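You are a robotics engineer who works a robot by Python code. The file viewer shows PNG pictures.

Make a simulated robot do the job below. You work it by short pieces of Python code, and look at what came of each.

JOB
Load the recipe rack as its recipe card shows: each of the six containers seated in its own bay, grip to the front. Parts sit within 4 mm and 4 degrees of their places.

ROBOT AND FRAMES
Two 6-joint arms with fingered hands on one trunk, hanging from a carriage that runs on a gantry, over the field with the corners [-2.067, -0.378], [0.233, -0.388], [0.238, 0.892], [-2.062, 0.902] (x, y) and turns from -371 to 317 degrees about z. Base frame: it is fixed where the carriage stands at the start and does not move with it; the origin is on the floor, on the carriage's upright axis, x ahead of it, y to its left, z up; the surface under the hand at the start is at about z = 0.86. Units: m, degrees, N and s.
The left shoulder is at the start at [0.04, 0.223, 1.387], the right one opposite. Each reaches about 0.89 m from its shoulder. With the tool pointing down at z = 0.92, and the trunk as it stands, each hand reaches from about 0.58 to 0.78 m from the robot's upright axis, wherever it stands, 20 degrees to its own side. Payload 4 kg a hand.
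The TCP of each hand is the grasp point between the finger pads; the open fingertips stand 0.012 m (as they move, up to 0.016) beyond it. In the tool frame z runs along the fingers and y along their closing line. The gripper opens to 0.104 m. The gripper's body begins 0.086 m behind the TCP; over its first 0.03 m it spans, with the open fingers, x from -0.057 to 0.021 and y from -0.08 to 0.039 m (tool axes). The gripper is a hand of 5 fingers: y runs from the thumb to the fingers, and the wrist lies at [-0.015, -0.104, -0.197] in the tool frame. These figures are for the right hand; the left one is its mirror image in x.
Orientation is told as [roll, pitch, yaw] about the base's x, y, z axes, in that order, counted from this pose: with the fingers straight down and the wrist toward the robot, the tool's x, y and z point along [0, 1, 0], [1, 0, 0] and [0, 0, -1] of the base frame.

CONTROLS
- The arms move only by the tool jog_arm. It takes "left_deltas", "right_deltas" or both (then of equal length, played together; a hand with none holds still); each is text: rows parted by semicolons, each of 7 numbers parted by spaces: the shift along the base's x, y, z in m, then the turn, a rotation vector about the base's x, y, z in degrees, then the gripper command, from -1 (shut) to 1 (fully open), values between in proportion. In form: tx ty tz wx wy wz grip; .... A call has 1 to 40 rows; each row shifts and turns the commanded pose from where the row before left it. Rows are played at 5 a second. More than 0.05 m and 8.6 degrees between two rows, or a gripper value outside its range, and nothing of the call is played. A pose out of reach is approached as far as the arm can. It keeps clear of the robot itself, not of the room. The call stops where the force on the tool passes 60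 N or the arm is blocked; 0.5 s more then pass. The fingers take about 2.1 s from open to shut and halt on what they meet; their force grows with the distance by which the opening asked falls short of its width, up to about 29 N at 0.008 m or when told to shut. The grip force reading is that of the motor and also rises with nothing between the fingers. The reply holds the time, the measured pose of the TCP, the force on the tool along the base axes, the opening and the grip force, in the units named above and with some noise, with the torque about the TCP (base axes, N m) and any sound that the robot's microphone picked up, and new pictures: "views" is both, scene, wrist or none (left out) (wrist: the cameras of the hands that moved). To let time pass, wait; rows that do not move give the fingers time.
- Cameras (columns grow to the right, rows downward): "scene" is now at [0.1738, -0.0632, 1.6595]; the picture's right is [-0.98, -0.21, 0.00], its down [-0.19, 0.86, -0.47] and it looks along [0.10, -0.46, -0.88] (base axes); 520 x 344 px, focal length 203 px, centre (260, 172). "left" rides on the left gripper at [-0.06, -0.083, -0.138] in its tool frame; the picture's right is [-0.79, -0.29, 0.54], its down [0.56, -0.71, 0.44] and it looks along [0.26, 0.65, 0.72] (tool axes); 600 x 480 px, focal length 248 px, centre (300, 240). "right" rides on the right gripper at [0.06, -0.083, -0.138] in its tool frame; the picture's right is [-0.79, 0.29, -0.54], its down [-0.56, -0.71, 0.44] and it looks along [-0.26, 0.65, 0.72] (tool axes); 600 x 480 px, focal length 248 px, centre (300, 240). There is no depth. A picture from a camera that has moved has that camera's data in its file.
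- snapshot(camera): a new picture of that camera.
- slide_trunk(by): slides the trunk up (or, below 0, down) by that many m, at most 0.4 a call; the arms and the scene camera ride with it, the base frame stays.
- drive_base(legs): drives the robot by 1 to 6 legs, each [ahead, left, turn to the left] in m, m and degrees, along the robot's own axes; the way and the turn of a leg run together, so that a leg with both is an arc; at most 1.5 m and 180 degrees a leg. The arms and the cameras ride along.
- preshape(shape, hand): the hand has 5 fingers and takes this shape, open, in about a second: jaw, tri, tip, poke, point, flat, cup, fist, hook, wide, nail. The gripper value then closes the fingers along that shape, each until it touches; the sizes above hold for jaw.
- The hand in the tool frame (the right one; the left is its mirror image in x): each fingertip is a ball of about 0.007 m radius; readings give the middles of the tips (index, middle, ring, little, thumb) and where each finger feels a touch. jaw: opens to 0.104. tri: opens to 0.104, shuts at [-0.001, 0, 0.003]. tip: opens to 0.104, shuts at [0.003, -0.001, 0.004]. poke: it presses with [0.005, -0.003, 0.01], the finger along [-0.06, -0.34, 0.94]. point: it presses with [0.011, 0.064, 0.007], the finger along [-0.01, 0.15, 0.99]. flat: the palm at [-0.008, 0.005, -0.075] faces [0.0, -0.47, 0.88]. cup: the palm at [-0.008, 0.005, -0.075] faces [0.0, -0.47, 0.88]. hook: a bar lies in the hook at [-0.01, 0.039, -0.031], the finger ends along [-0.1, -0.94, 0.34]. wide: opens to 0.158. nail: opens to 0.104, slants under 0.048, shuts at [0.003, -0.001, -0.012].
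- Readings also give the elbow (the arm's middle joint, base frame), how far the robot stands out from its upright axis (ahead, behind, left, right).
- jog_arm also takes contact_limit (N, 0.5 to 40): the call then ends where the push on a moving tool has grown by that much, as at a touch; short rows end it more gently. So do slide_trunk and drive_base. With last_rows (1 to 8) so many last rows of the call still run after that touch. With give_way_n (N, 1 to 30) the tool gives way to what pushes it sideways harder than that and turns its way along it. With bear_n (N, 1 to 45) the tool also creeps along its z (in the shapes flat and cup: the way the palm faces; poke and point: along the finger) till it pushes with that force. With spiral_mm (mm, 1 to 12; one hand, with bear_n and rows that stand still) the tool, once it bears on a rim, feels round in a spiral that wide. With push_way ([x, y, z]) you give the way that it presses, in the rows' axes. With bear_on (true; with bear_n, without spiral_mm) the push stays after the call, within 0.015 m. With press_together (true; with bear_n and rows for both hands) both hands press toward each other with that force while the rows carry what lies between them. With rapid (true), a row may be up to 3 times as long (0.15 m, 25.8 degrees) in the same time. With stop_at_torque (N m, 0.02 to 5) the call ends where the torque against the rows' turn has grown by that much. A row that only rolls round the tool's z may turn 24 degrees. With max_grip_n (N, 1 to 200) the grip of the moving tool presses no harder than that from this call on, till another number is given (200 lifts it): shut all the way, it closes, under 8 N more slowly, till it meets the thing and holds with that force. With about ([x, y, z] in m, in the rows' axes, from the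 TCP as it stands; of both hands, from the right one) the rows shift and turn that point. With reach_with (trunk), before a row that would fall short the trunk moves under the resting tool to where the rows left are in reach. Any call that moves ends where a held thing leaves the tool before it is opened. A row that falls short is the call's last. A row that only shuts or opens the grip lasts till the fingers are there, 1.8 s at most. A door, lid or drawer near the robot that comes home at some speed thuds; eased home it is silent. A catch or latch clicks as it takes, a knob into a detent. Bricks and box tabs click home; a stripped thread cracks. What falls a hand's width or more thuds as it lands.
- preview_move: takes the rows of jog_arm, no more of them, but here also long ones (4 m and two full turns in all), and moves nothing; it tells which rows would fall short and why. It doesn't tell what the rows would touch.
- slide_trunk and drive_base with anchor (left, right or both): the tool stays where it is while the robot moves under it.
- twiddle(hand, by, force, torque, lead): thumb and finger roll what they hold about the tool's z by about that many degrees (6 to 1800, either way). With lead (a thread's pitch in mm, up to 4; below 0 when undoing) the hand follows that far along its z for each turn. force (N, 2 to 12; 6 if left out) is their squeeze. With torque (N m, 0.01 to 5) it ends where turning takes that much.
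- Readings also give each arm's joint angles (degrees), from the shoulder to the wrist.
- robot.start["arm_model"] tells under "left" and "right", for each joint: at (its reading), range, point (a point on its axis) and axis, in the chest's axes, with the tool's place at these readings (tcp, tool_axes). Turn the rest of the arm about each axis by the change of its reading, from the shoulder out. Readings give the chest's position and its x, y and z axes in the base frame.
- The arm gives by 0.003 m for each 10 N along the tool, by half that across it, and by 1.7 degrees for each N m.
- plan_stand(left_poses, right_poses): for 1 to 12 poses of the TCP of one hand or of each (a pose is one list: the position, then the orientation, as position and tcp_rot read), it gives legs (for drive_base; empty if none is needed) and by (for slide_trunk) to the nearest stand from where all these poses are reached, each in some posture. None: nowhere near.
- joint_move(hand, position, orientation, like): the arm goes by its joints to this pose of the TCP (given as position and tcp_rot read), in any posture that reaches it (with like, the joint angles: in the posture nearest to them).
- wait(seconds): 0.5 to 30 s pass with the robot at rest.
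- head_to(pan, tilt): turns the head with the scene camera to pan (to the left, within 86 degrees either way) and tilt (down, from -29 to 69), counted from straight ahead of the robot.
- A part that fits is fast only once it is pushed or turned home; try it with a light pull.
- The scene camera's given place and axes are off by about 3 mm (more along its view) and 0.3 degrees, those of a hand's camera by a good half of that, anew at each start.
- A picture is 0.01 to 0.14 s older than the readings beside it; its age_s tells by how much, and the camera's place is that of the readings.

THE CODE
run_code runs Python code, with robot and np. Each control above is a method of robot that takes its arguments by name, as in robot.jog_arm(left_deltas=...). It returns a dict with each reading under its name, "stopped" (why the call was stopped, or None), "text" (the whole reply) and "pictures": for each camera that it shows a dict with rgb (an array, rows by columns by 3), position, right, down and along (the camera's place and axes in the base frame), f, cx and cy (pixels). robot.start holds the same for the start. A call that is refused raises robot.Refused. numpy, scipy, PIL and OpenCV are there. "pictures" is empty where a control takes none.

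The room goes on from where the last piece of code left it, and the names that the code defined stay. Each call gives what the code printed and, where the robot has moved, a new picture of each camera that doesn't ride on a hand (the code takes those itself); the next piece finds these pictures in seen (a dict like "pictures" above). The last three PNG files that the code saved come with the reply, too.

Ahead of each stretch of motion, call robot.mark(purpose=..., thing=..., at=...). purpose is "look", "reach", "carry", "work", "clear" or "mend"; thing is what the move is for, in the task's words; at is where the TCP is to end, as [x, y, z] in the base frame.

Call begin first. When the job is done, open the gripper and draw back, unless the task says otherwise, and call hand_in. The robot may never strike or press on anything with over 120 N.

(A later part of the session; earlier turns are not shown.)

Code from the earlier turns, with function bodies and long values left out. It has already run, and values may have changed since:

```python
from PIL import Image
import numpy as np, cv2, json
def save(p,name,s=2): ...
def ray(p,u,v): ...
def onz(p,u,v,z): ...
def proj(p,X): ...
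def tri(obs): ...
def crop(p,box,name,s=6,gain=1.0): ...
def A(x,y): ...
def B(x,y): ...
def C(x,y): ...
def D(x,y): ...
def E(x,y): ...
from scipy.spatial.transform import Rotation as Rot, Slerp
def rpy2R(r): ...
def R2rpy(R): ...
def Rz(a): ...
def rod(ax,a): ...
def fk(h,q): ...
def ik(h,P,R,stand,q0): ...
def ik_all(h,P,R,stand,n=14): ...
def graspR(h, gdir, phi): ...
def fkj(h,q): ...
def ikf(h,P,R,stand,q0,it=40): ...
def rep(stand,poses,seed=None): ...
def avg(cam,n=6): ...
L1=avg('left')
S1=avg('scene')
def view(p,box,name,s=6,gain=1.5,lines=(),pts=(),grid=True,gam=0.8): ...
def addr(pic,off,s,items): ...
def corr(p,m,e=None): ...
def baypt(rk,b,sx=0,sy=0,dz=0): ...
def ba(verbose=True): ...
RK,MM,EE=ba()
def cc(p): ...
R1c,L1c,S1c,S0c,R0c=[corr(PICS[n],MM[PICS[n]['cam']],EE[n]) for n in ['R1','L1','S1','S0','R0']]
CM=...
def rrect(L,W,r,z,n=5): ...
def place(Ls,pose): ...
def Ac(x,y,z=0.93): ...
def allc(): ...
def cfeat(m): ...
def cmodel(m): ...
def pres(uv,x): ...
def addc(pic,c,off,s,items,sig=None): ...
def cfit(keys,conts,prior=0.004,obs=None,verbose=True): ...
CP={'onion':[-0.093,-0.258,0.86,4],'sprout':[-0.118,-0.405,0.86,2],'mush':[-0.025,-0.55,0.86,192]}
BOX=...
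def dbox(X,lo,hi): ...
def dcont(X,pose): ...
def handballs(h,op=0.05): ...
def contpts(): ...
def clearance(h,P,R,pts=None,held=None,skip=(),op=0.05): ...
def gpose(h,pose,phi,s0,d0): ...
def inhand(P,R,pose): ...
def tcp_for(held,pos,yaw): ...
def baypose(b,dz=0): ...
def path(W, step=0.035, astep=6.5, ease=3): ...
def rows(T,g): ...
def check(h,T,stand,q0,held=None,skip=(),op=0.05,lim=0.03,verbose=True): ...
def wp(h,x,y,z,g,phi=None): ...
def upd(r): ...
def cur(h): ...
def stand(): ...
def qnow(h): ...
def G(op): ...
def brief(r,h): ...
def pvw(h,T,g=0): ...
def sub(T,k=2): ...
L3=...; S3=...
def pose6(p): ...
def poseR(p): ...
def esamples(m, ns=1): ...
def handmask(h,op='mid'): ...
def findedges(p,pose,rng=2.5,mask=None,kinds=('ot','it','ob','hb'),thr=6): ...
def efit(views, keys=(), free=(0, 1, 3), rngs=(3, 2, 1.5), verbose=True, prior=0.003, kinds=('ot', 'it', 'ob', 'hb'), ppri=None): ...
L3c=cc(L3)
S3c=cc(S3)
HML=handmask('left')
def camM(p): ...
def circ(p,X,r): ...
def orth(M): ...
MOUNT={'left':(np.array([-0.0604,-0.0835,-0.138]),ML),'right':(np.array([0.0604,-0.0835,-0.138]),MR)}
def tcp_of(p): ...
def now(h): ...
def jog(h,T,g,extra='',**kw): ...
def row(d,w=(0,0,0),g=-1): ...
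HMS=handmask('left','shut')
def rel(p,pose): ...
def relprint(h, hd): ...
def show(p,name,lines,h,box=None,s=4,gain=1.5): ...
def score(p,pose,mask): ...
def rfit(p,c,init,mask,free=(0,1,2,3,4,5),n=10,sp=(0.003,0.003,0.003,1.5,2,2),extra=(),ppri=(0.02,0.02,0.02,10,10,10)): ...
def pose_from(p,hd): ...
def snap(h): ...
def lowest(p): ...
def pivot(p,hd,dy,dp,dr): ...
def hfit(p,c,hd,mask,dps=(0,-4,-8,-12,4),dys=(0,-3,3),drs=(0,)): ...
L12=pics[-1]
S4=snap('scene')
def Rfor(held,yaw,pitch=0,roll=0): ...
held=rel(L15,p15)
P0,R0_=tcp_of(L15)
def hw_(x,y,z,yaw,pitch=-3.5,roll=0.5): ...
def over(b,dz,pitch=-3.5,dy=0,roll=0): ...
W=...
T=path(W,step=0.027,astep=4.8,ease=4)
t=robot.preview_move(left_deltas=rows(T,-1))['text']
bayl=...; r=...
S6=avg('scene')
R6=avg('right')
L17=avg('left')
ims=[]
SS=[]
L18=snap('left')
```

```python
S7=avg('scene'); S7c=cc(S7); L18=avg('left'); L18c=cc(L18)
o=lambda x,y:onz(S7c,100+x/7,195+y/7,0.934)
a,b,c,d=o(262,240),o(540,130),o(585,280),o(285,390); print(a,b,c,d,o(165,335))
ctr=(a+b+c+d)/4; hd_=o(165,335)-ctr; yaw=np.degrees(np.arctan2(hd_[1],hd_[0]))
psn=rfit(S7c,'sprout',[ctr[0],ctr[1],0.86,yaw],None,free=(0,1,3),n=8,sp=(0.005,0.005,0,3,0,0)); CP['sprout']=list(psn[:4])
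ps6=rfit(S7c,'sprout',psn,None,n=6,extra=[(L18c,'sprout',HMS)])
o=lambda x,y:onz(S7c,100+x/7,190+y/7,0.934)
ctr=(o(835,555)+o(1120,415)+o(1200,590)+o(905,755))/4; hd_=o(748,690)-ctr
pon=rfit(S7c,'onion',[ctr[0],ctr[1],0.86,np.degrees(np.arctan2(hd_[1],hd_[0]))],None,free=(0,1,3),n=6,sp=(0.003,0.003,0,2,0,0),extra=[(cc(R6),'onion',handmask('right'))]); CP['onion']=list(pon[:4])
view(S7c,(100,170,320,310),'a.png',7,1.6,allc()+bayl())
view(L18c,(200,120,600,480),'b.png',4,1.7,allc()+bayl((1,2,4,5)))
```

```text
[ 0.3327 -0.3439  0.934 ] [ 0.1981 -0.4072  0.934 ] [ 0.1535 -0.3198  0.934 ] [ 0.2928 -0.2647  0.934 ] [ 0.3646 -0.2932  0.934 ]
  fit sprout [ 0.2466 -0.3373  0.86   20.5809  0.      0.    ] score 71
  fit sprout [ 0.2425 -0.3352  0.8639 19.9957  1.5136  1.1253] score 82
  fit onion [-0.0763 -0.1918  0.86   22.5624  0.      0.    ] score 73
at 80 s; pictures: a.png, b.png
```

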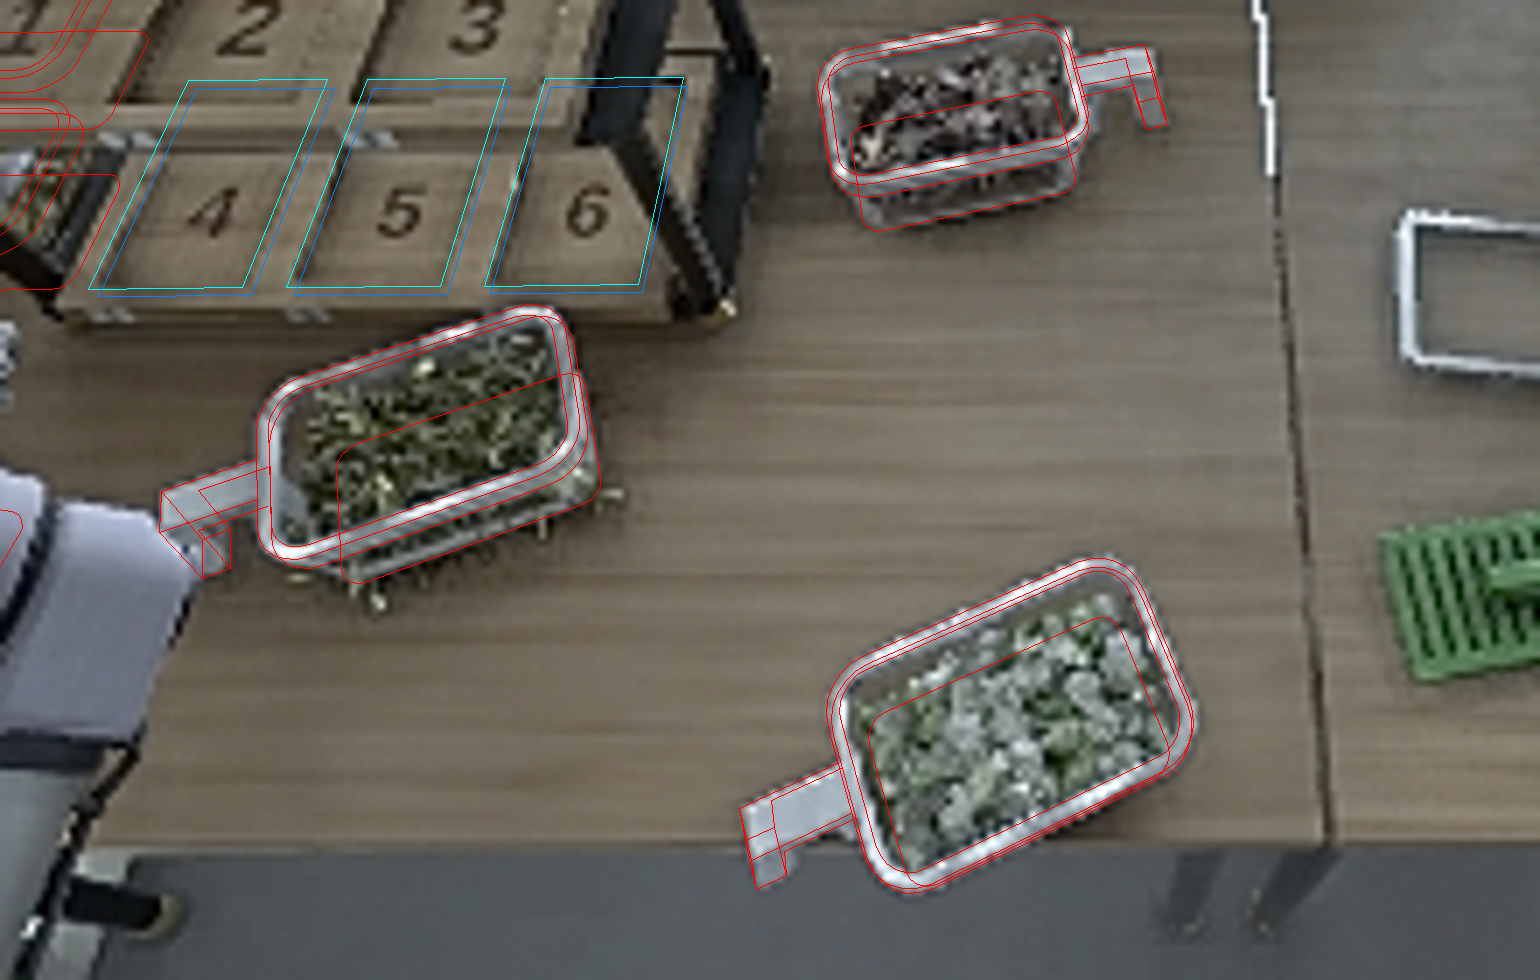

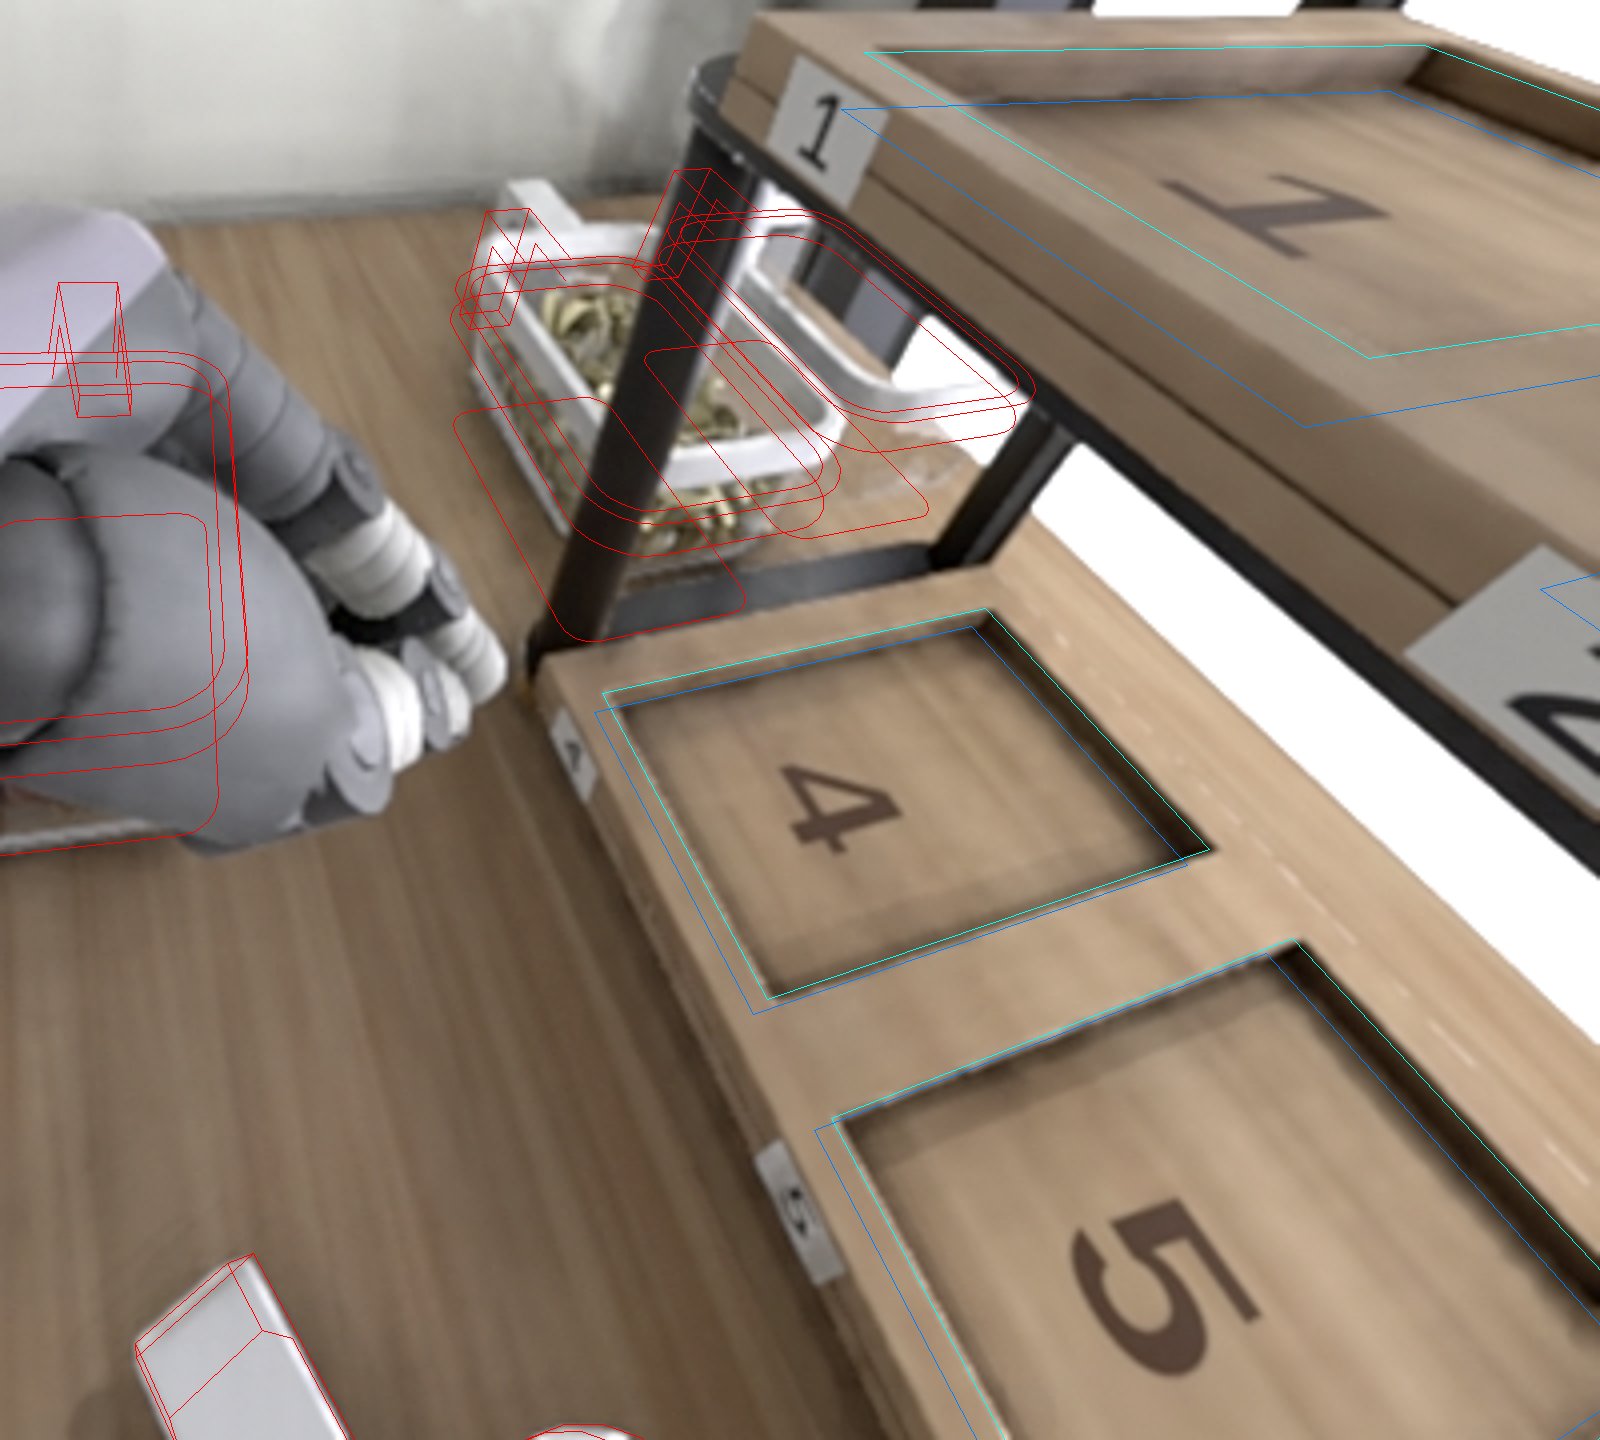

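```python
def onplane(p,u,v,ax,val):
    o,d=ray(p,u,v); return o+d*(val-o[ax])/d[ax]
def intool(u,v,x):
    o,M=MOUNT['left']; d=M@np.array([(u-300)/247.6,(v-240)/247.6,1]); return o+d*(x-o[0])/d[0]
q=lambda x,y:(200+x/4,120+y/4)
print('top front edge',[onz(L18c,*q(x,y),RK[6]) for x,y in [(757,15),(1150,292),(1590,530)]])
for n,pp in [('seam',[(900,195),(1300,487)]),('board bottom',[(900,258),(1300,577)]),('plate bottom',[(900,288),(1300,630)])]:
    print(n,[onplane(L18c,*q(x,y),1,-0.4165) for x,y in pp])
print('DIP .047',intool(301.7,234.2,-0.016),'PIP',intool(280.8,206.7,-0.017),'MCP',intool(243,180,-0.01))
print('DIP open',intool(296,221,-0.018),'PIP',intool(279,208,-0.019))
print('DIP shut',intool(311.5,265,-0.014),'PIP',intool(287.5,238,-0.016))
view(L3c,(200,150,340,290),'a.png',8,1.6)
view(L18c,(370,110,600,360),'b.png',5,1.8)
view(S7c,(40,200,140,300),'c.png',10,1.6)
```

```text
top front edge [array([ 0.4959, -0.4219,  1.1013]), array([ 0.4026, -0.4163,  1.1013]), array([ 0.3607, -0.425 ,  1.1013])]
seam [array([ 0.4429, -0.4165,  1.093 ]), array([ 0.3771, -0.4165,  1.0931])]
board bottom [array([ 0.4376, -0.4165,  1.0853]), array([ 0.3711, -0.4165,  1.0854])]
plate bottom [array([ 0.4351, -0.4165,  1.0816]), array([ 0.3675, -0.4165,  1.0808])]
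DIP .047 [-0.016   0.0391 -0.006 ] PIP [-0.017   0.0523 -0.0282] MCP [-0.01    0.0628 -0.0573]
DIP open [-0.018   0.0477 -0.0122] PIP [-0.019   0.0413 -0.0371]
DIP shut [-0.014   0.0104 -0.0063] PIP [-0.016   0.0174 -0.0339]
at 80 s; pictures: a.png, b.png, c.png
```

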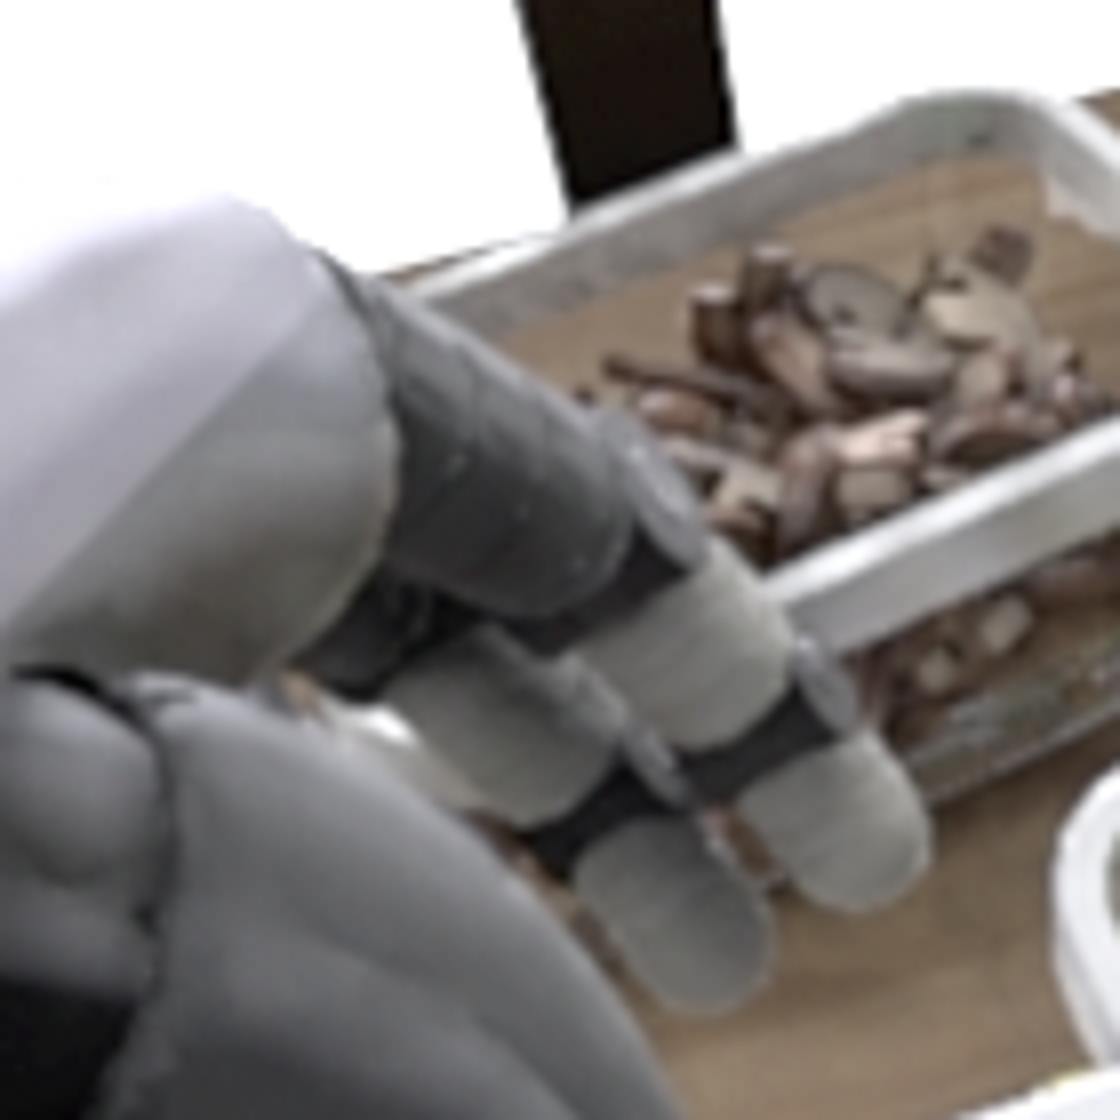

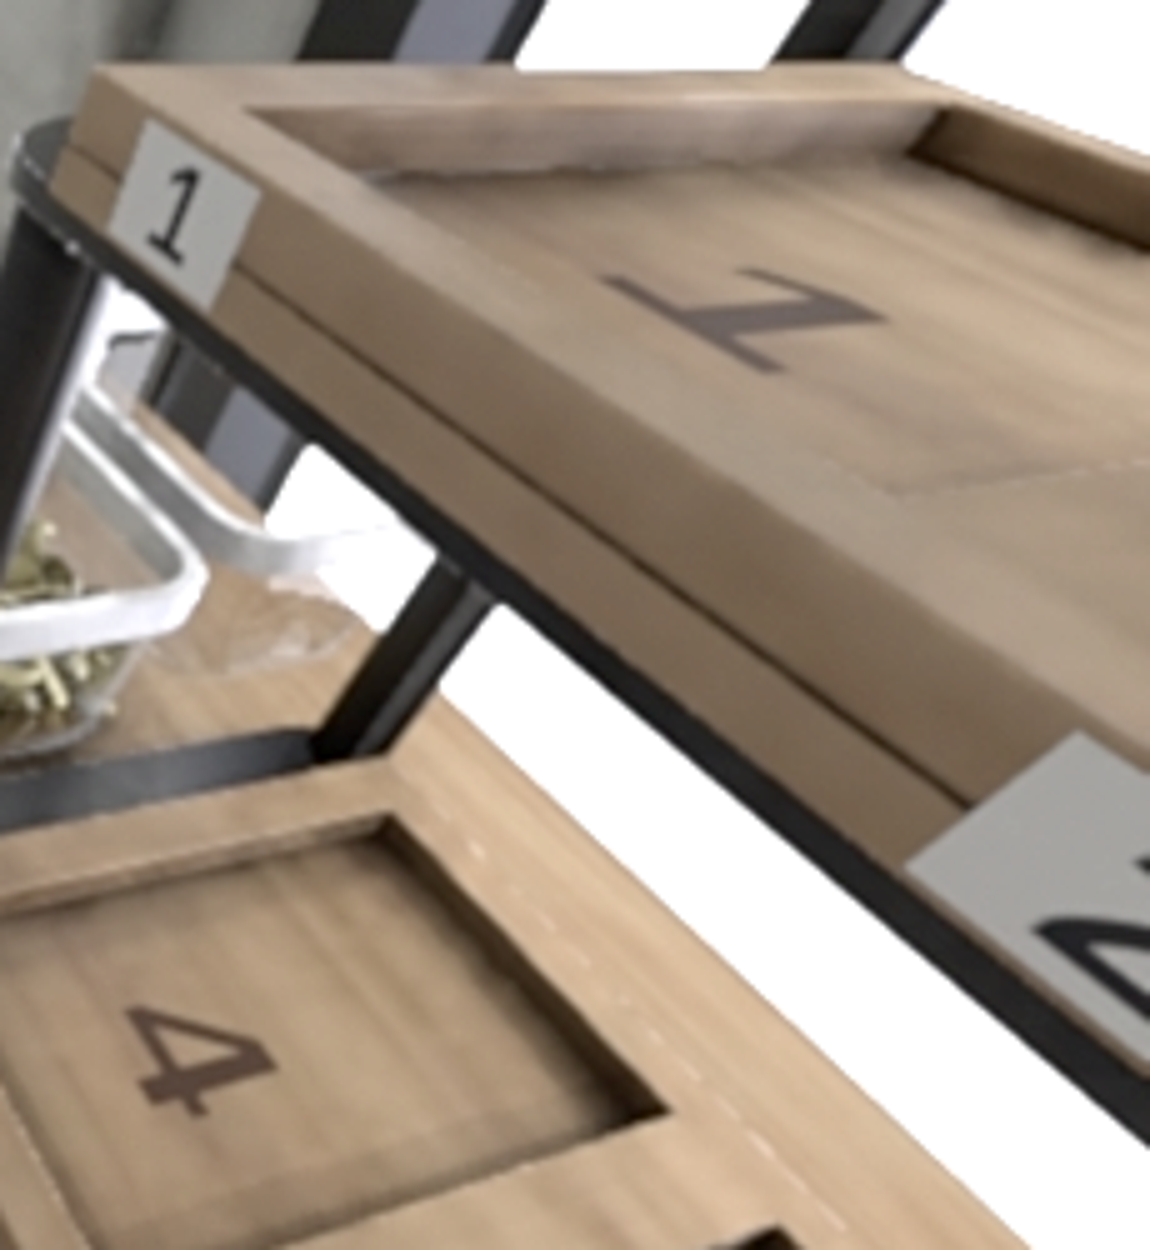

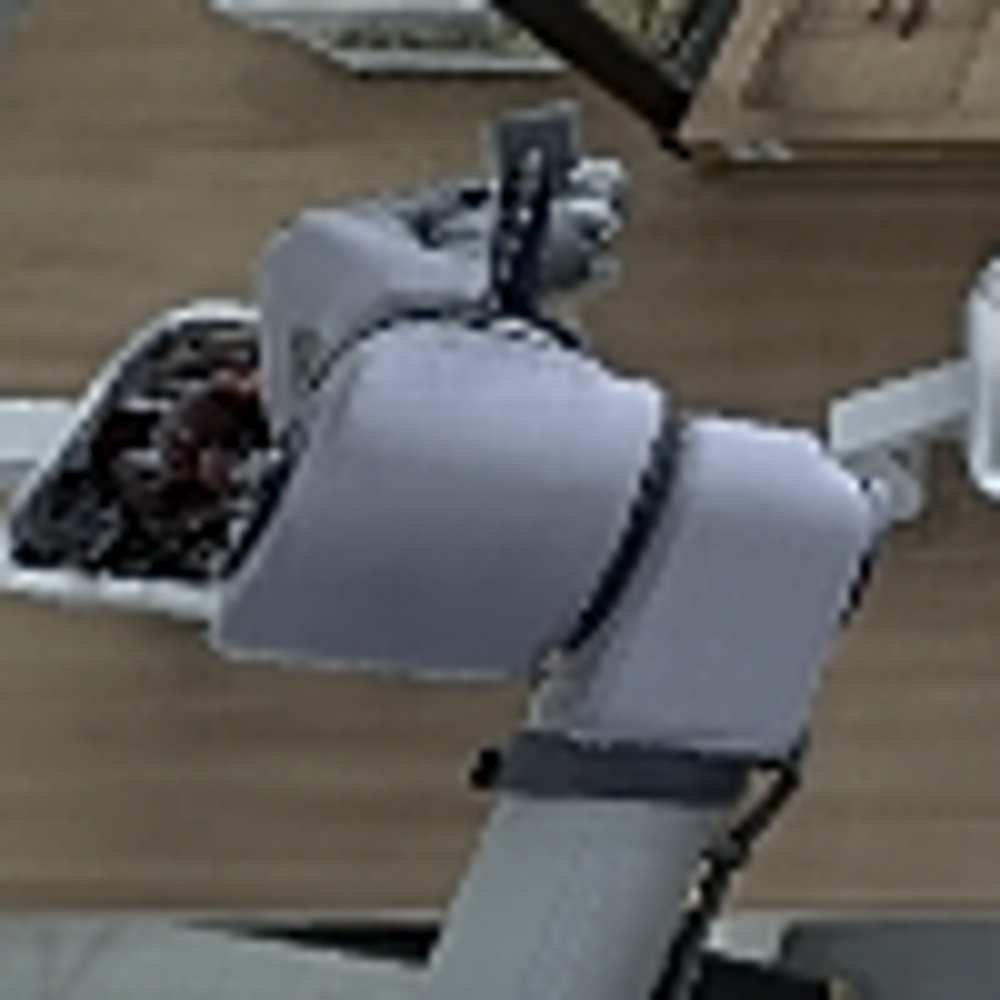

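```python
def prof(P,R,x): 
    pts=[(-0.02,-0.118),(0.039,-0.086),(0.058,-0.074),(0.062,-0.045),(0.055,-0.02)]
    return np.array([[x,y,z] for y,z in pts])@R.T+P
ims=[]
for Sx,Lx in [(S1,L1),(S3,L3),(S4,L12),(S7,L18)]:
    P,R=tcp_of(Lx); pc=cc(Sx); u,v=proj(pc,P+R@np.array([0,0.01,-0.06]))[0].astype(int)
    view(pc,(u-28,v-25,u+28,v+25),'t.png',13,1.6,[(prof(P,R,-0.012),(255,0,0)),(prof(P,R,0.02),(255,255,0)),(prof(P,R,0.05),(0,255,0))],pts=list(prof(P,R,-0.012))+list(prof(P,R,0.05)))
    ims.append(np.array(Image.open('t.png')))
Image.fromarray(np.vstack([np.hstack(ims[:2]),np.hstack(ims[2:])])).save('a.png')
P,R=tcp_of(L3); view(L3c,(150,120,350,300),'b.png',6,1.5,[(prof(P,R,-0.012),(255,0,0)),(prof(P,R,0.02),(255,255,0)),(prof(P,R,0.05),(0,255,0))],pts=list(prof(P,R,-0.012)))
import os; os.remove('t.png')
```

```text
at 80 s; pictures: a.png, b.png
```

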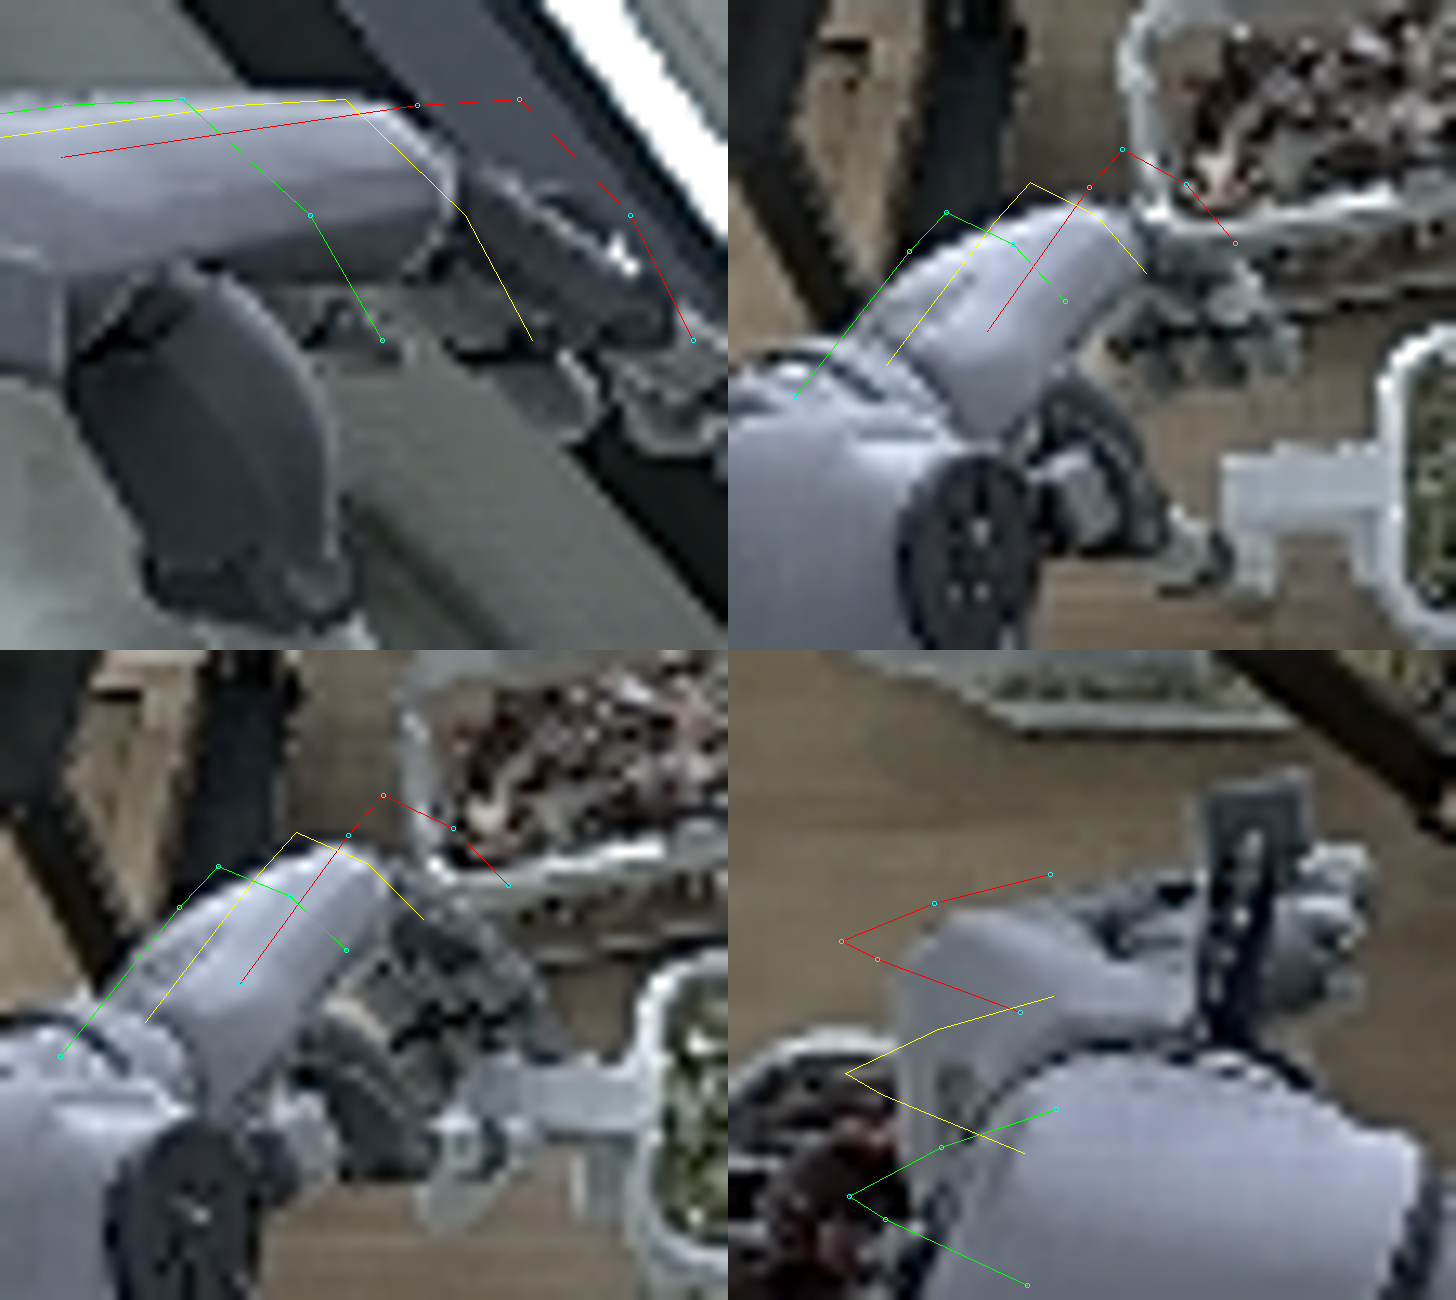

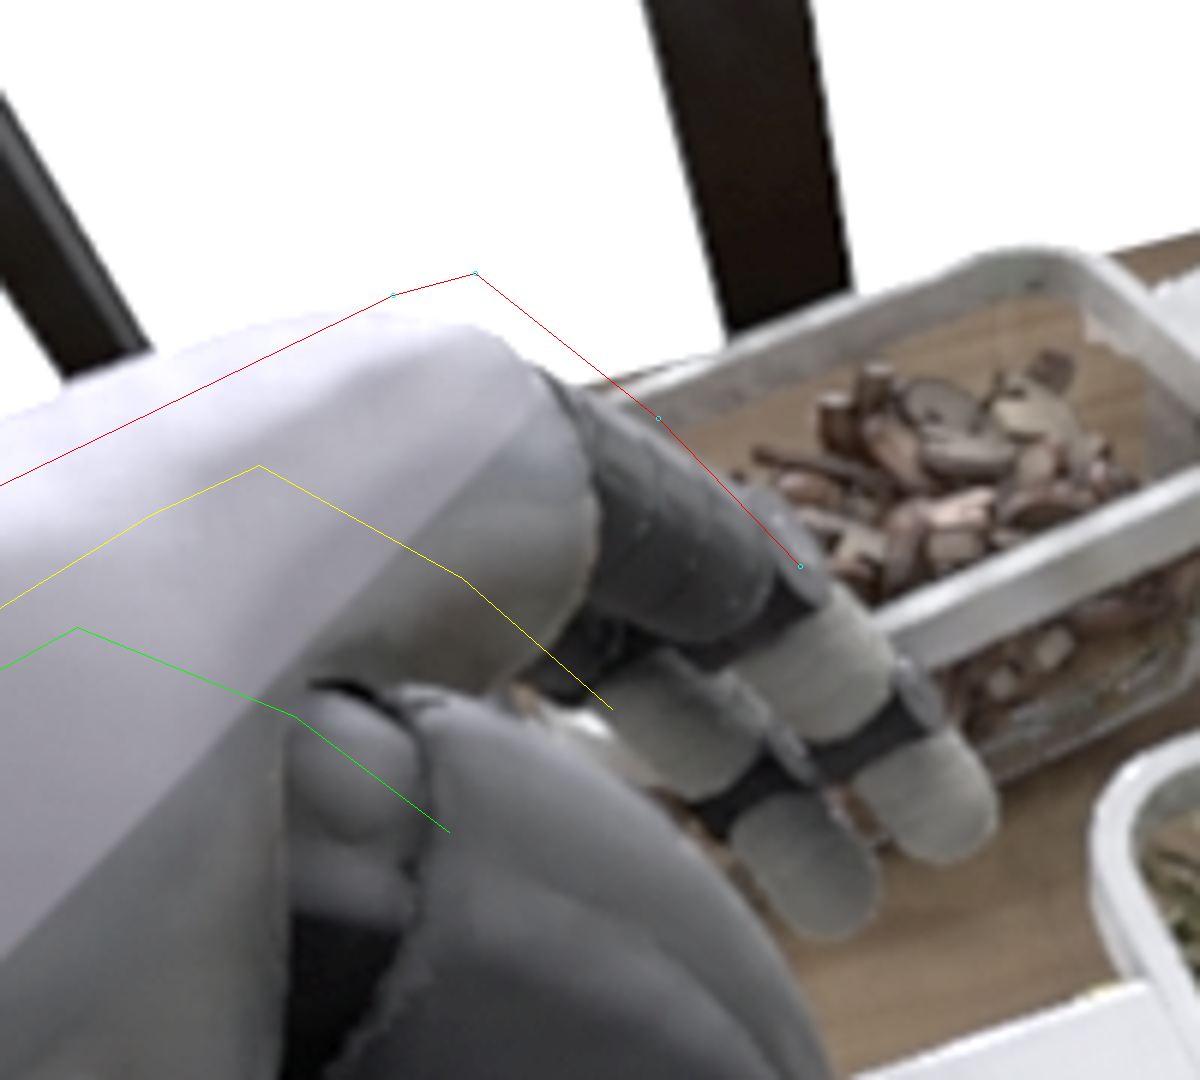

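```python
BOX['upboard']=([0.103,-0.61,1.080],[0.527,-0.416,1.102])
DEP=0.008
def baypose(b,dz=0): return list(baypt(RK,b,0,0,-DEP+dz))+[90+RK[2]]
def RC(gdir,al):
    fwd=-np.array([np.cos(np.radians(gdir)),np.sin(np.radians(gdir)),0]); up=np.array([0,0,1.]); a=np.radians(al)
    z=-up*np.cos(a)+fwd*np.sin(a); y=fwd*np.cos(a)+up*np.sin(a); return np.stack([np.cross(y,z),y,z],1)
def gC(pose,al=17,df=0.0075):
    ta=np.tan(np.radians(al)); sf=-CM['hl']-CM['rw']-0.0075
    dt=(df+ta*(0.0071-sf))/(1-0.169*ta); st=0.0071+0.169*dt
    R=RC(pose[3],al); e=CM['L']/2+CM['hl']
    mid=np.array(pose[:3])+Rz(pose[3])@np.array([e+(sf+st)/2,0,CM['H']-(df+dt)/2])
    return mid-0.003*R[:,2],R,np.hypot(st-sf,dt-df)-0.014
def relprint(h,hd):
    t=-hd[1].T@hd[0]; e=Rot.from_matrix(RC(0,AL)@hd[1]).as_euler('ZYX',degrees=True)
    print('  in hand: s %.4f side %.4f d %.4f | yaw %.1f pitch %.1f roll %.1f'%(t[0]-CM['L']/2-CM['hl'],t[1],CM['H']-t[2],*e))
AL=17
def handballs(h,op=0.05):
    B=[]; y=op/2+0.007
    for x,z in [(0.009,0.003),(-0.01,0.004),(-0.029,0),(-0.05,-0.014)]:
        B+=[(x,y,z,0.0075),(x,y*0.6+0.018,-0.018+z/2,0.009),(x,y*0.4+0.025,-0.042,0.010),(x,0.030,-0.078,0.013),(x*0.9-0.002,-0.005,-0.098,0.015),(x*0.7-0.004,-0.04,-0.122,0.02)]
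    B+=[(0,-y,0.003,0.008),(0,-y*0.7-0.016,-0.025,0.011),(0.002,-0.05,-0.06,0.016),(0,-0.058,-0.1,0.022),(-0.015,-0.07,-0.152,0.04),(-0.015,-0.104,-0.197,0.058),(0.06,-0.083,-0.138,0.022)]
    B=np.array(B)
    if h=='left': B[:,0]*=-1
    return B
# poses of the three on the wall side, from the earlier pictures
HMR=handmask('right')
for c,init,main,extra in [('tomato',[0.565,-0.285,0.86,-8],(R0c,HMR),[(S0c,None),(S3c,None),(L1c,HML)]),('ginger',[0.632,-0.505,0.86,-3],(R0c,HMR),[(S0c,None),(L18c,HMS)]),('empty',[0.645,-0.628,0.86,-2],(R0c,HMR),[(S0c,None),(L18c,HMS)])]:
    pp=rfit(main[0],c,init,main[1],free=(0,1,3),n=10,sp=(0.005,0.005,0,3,0,0),extra=[(e[0],c,e[1]) for e in extra]); CP[c]=list(pp[:4])
view(R0c,(135,205,325,305),'a.png',8,1.3,allc())
view(S0c,(135,100,215,220),'b.png',9,1.5,allc())
view(L18c,(300,150,470,280),'c.png',8,1.5,allc())
Pg,Rg,opg=gC(CP['sprout']); print(Pg,opg); held=inhand(Pg,Rg,CP['sprout']); relprint('left',held)
def repC(stand,poses,seed):
    q=seed
    for n,h,P,R in poses:
        q,e,pts,mg=ikf(h,P,R,stand,q)
        print('  ',n,np.round(q),'err %.4f'%e,'margin %.0f'%mg.min(),'elbow',np.round(pts[3],2))
Pb,Rb=tcp_for(held,baypose(4)[:3],baypose(4)[3]); P5,R5=tcp_for(held,baypose(5)[:3],baypose(5)[3]); Po,Ro,_=gC(CP['onion'])
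for st in [stand(),[-0.03,0.19,-90.6,1.387],[0.03,0.19,-90.6,1.387]]:
    print(st); repC(st,[('sprout','left',Pg,Rg),('pre4','left',Pb+[0,0.13,0.02],RC(80,AL)),('b4','left',Pb,Rb),('onion','left',Po,Ro),('pre5','left',P5+[0,0.15,0.02],RC(80,AL)),('b5','left',P5,R5)],[20,30,0,70,60,-80,-40])
```

```text
fit tomato [ 0.5667 -0.2836  0.86   -5.3037  0.      0.    ] score 178
  fit ginger [ 0.6273 -0.5211  0.86    1.1267  0.      0.    ] score 129
  fit empty [ 0.6541 -0.6166  0.86    4.0762  0.      0.    ] score 46
[ 0.3446 -0.3005  0.9185] 0.06213545865318845
  in hand: s -0.0234 side -0.0000 d 0.0158 | yaw -0.0 pitch 0.0 roll 0.0
[-0.1247, 0.1901, -90.59018467505817, 1.3868]
   sprout [ 29.  41.   0.  49.  89. -91. -96.] err 0.0000 margin 24 elbow [ 0.32 -0.01  1.17]
   pre4 [-28.  73.   0.  98.  74. -11.  -5.] err 0.0001 margin 38 elbow [0.43 0.16 1.28]
   b4 [ 15.  40.   0.  75.  50. -40. -15.] err 0.0000 margin 63 elbow [0.32 0.05 1.14]
   onion [-17.  10.   0. 125.  56. -79. -58.] err 0.0000 margin 19 elbow [0.16 0.22 1.05]
   pre5 [-30.  59.   0. 114.  25. -22.  31.] err 0.0001 margin 30 elbow [0.39 0.21 1.22]
   b5 [ 10.  28.   0.  90.  27. -46.   1.] err 0.0000 margin 51 elbow [0.26 0.07 1.09]
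[-0.03, 0.19, -90.6, 1.387]
   sprout [ 15.  37.   0.  76.  88. -82. -79.] err 0.0000 margin 33 elbow [0.4  0.04 1.13]
   pre4 [-25.  59.   0. 110.  37. -24.  20.] err 0.0000 margin 34 elbow [0.49 0.19 1.21]
   b4 [ 10.  31.   0.  88.  31. -44.  -1.] err 0.0000 margin 54 elbow [0.37 0.06 1.1 ]
   onion [-15. -17.   0. 123.  35. -90. -69.] err 0.0000 margin 6 elbow [0.09 0.2  1.06]
   pre5 [-20.  34.   0. 124.  22. -45.  12.] err 0.0001 margin 20 elbow [0.38 0.22 1.11]
   b5 [  9.  14.   0.  97.  12. -52.   2.] err 0.0000 margin 37 elbow [0.27 0.06 1.06]
[0.03, 0.19, -90.6, 1.387]
   sprout [ 12.  32.   0.  85.  82. -80. -72.] err 0.0000 margin 35 elbow [0.43 0.06 1.11]
   pre4 [-20.  46.   0. 117.  30. -36.  16.] err 0.0000 margin 27 elbow [0.5  0.2  1.15]
   b4 [  9.  22.   0.  93.  21. -48.   2.] err 0.0000 margin 45 elbow [0.38 0.06 1.08]
   onion [-15. -32.   0. 119.  22. -90. -77.] err 0.0000 margin -9 elbow [0.07 0.2  1.1 ]
   pre5 [-16.  15.   0. 127.  15. -57.   0.] err 0.0000 margin 17 elbow [0.34 0.21 1.06]
   b5 [ 10.   3.   0.  98.   3. -54.   1.] err 0.0000 margin 26 elbow [0.27 0.06 1.05]
at 80 s; pictures: a.png, b.png, c.png
```

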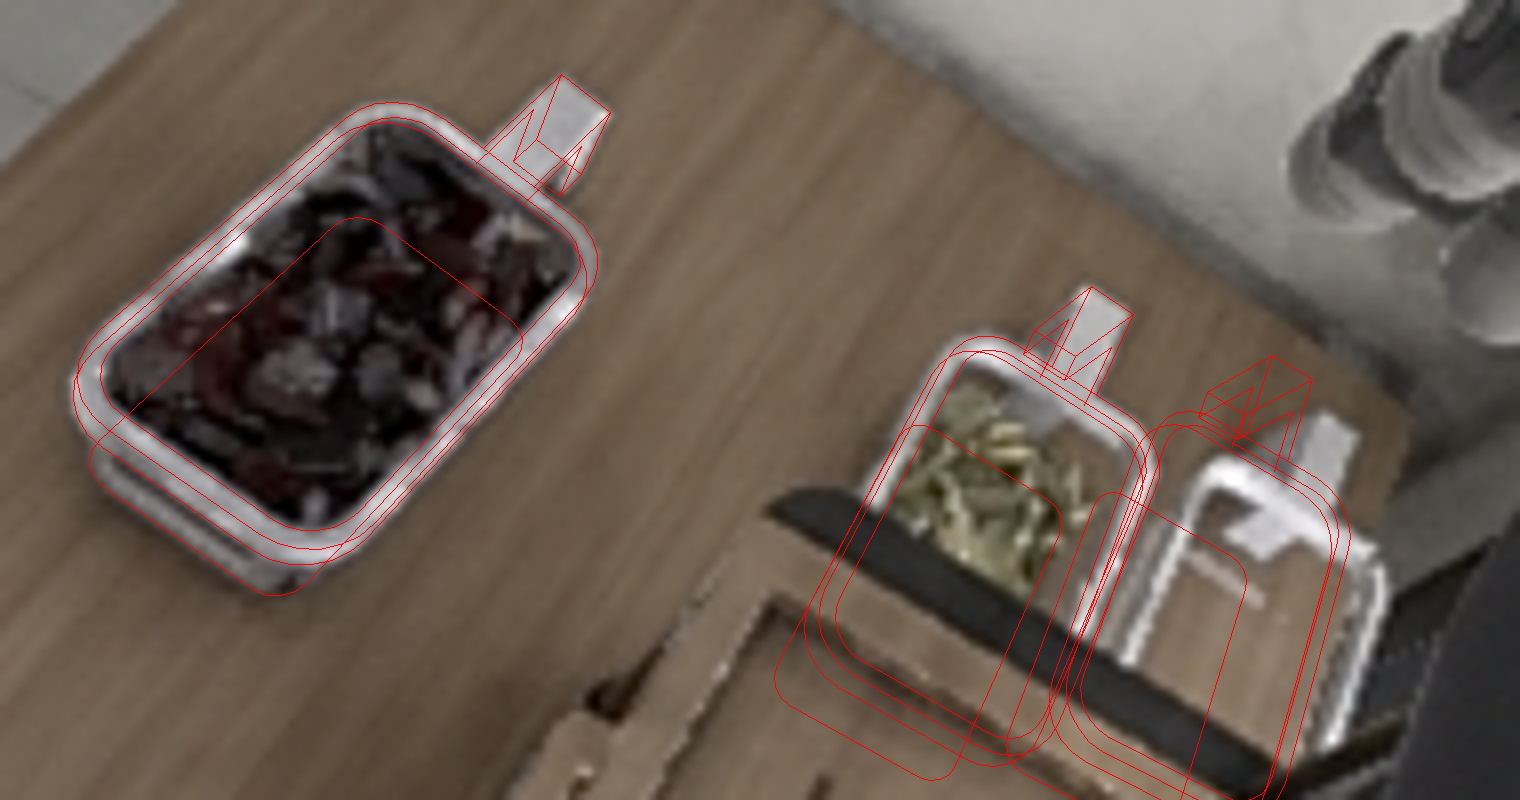

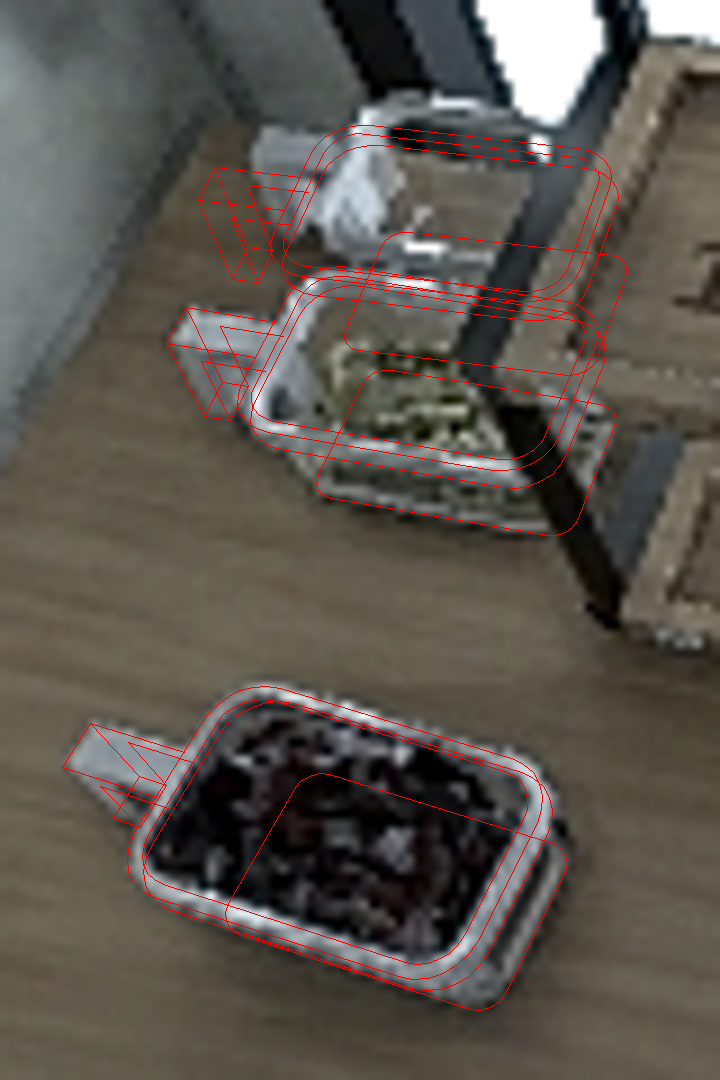

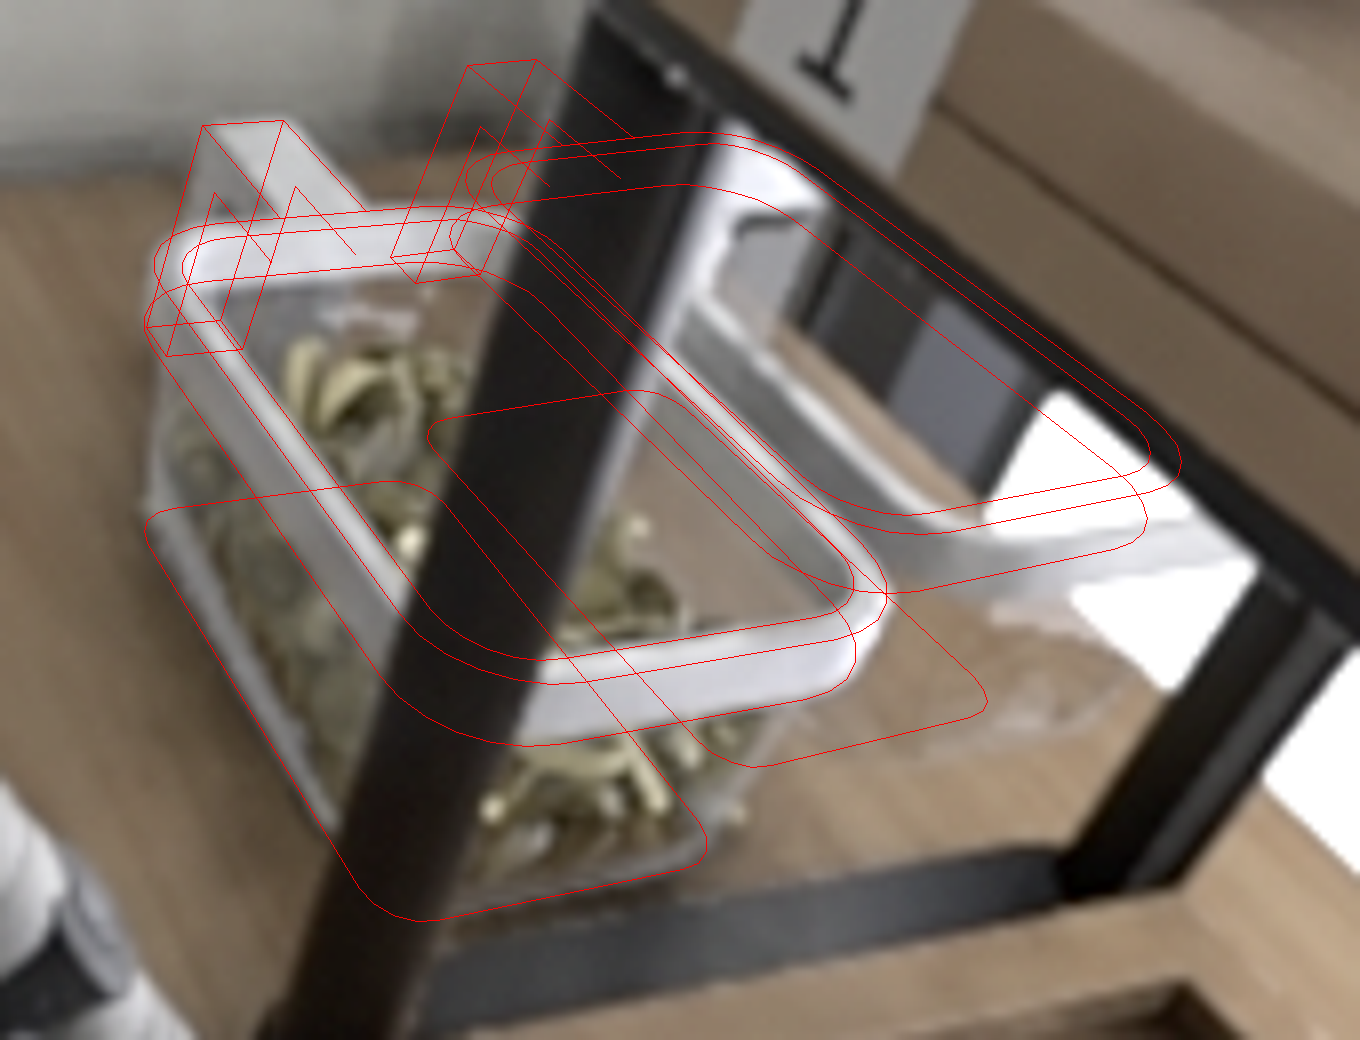

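```python
pp=rfit(R0c,'empty',[0.625,-0.645,0.86,0],HMR,free=(0,1,3),n=10,sp=(0.005,0.005,0,3,0,0),extra=[(S0c,'empty',None),(L18c,'empty',HMS)]); CP['empty']=list(pp[:4])
P0,R0_=now('left')
W=[(P0,R0_),(np.array([0.395,-0.30,1.02]),RC(100,2)),(np.array([0.362,-0.295,1.0]),RC(50,10)),(Pg+[0,0,0.05],Rg)]
T=path(W,step=0.04,astep=8,ease=2)
Q=check('left',T,stand(),qnow('left'),op=0.078,lim=0.035); pvw('left',T,G(0.078))
def cw(x,y,z,yaw,pitch=0): return (np.array([x,y,z]),Rfor(held,yaw,pitch,0))
Wc=[(Pg,Rg),(Pg+[0.003,0.003,0.045],Rg),cw(0.365,-0.295,0.988,28),cw(0.415,-0.305,0.988,62),cw(0.43,-0.335,0.985,86),over(4,0.02,0,dy=0.025)]
Tc=path(Wc,step=0.027,astep=5.5,ease=3)
Q=check('left',Tc,stand(),Q[-1],held,skip=('sprout',),op=0.062,lim=0.035); pvw('left',sub(T,3)+Tc,-1)
Td=path([Tc[-1],over(4,0.0135,0,dy=0.006),over(4,0.011,0),over(4,0,0)],step=0.01,ease=1)
Q=check('left',Td,stand(),Q[-1],held,skip=('sprout',),op=0.062,lim=0.035)
```

```text
fit empty [ 0.6241 -0.6422  0.86   -2.1292  0.      0.    ] score 41
n 24 margin 24 err 0.0001 qmin [ -8.  31.   0.  62. -15. -91. -86.] qmax [ 24.  64.   0. 106.  98. -46. 115.] maxstep 14.0 
    {('hand', 'sprout'): (0.013, 24)}
  PV: every row is in reach
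n 19 margin 24 err 0.0001 qmin [ -8.  41.   0.  49.  50. -91. -96.] qmax [ 29.  63.   0.  92. 107. -30.  -4.] maxstep 13.0 
    {('cont', 'table'): (0.0, 0), ('cont', 'lowboard'): (0.012, 19), ('cont', 'postL'): (0.02, 19), ('hand', 'postL'): (0.017, 19), ('hand', 'upboard'): (0.023, 19)}
  PV: every row is in reach
n 5 margin 61 err 0.0001 qmin [  8.  40.   0.  75.  50. -41. -15.] qmax [ 15.  45.   0.  83.  50. -39.  -7.] maxstep 3.0 
    {('cont', 'lowboard'): (-0.008, 5), ('hand', 'upboard'): (0.012, 3), ('hand', 'postL'): (0.012, 3), ('cont', 'postL'): (0.02, 0), ('cont', 'postLb'): (0.029, 4)}
at 86 s; pictures: scene
```

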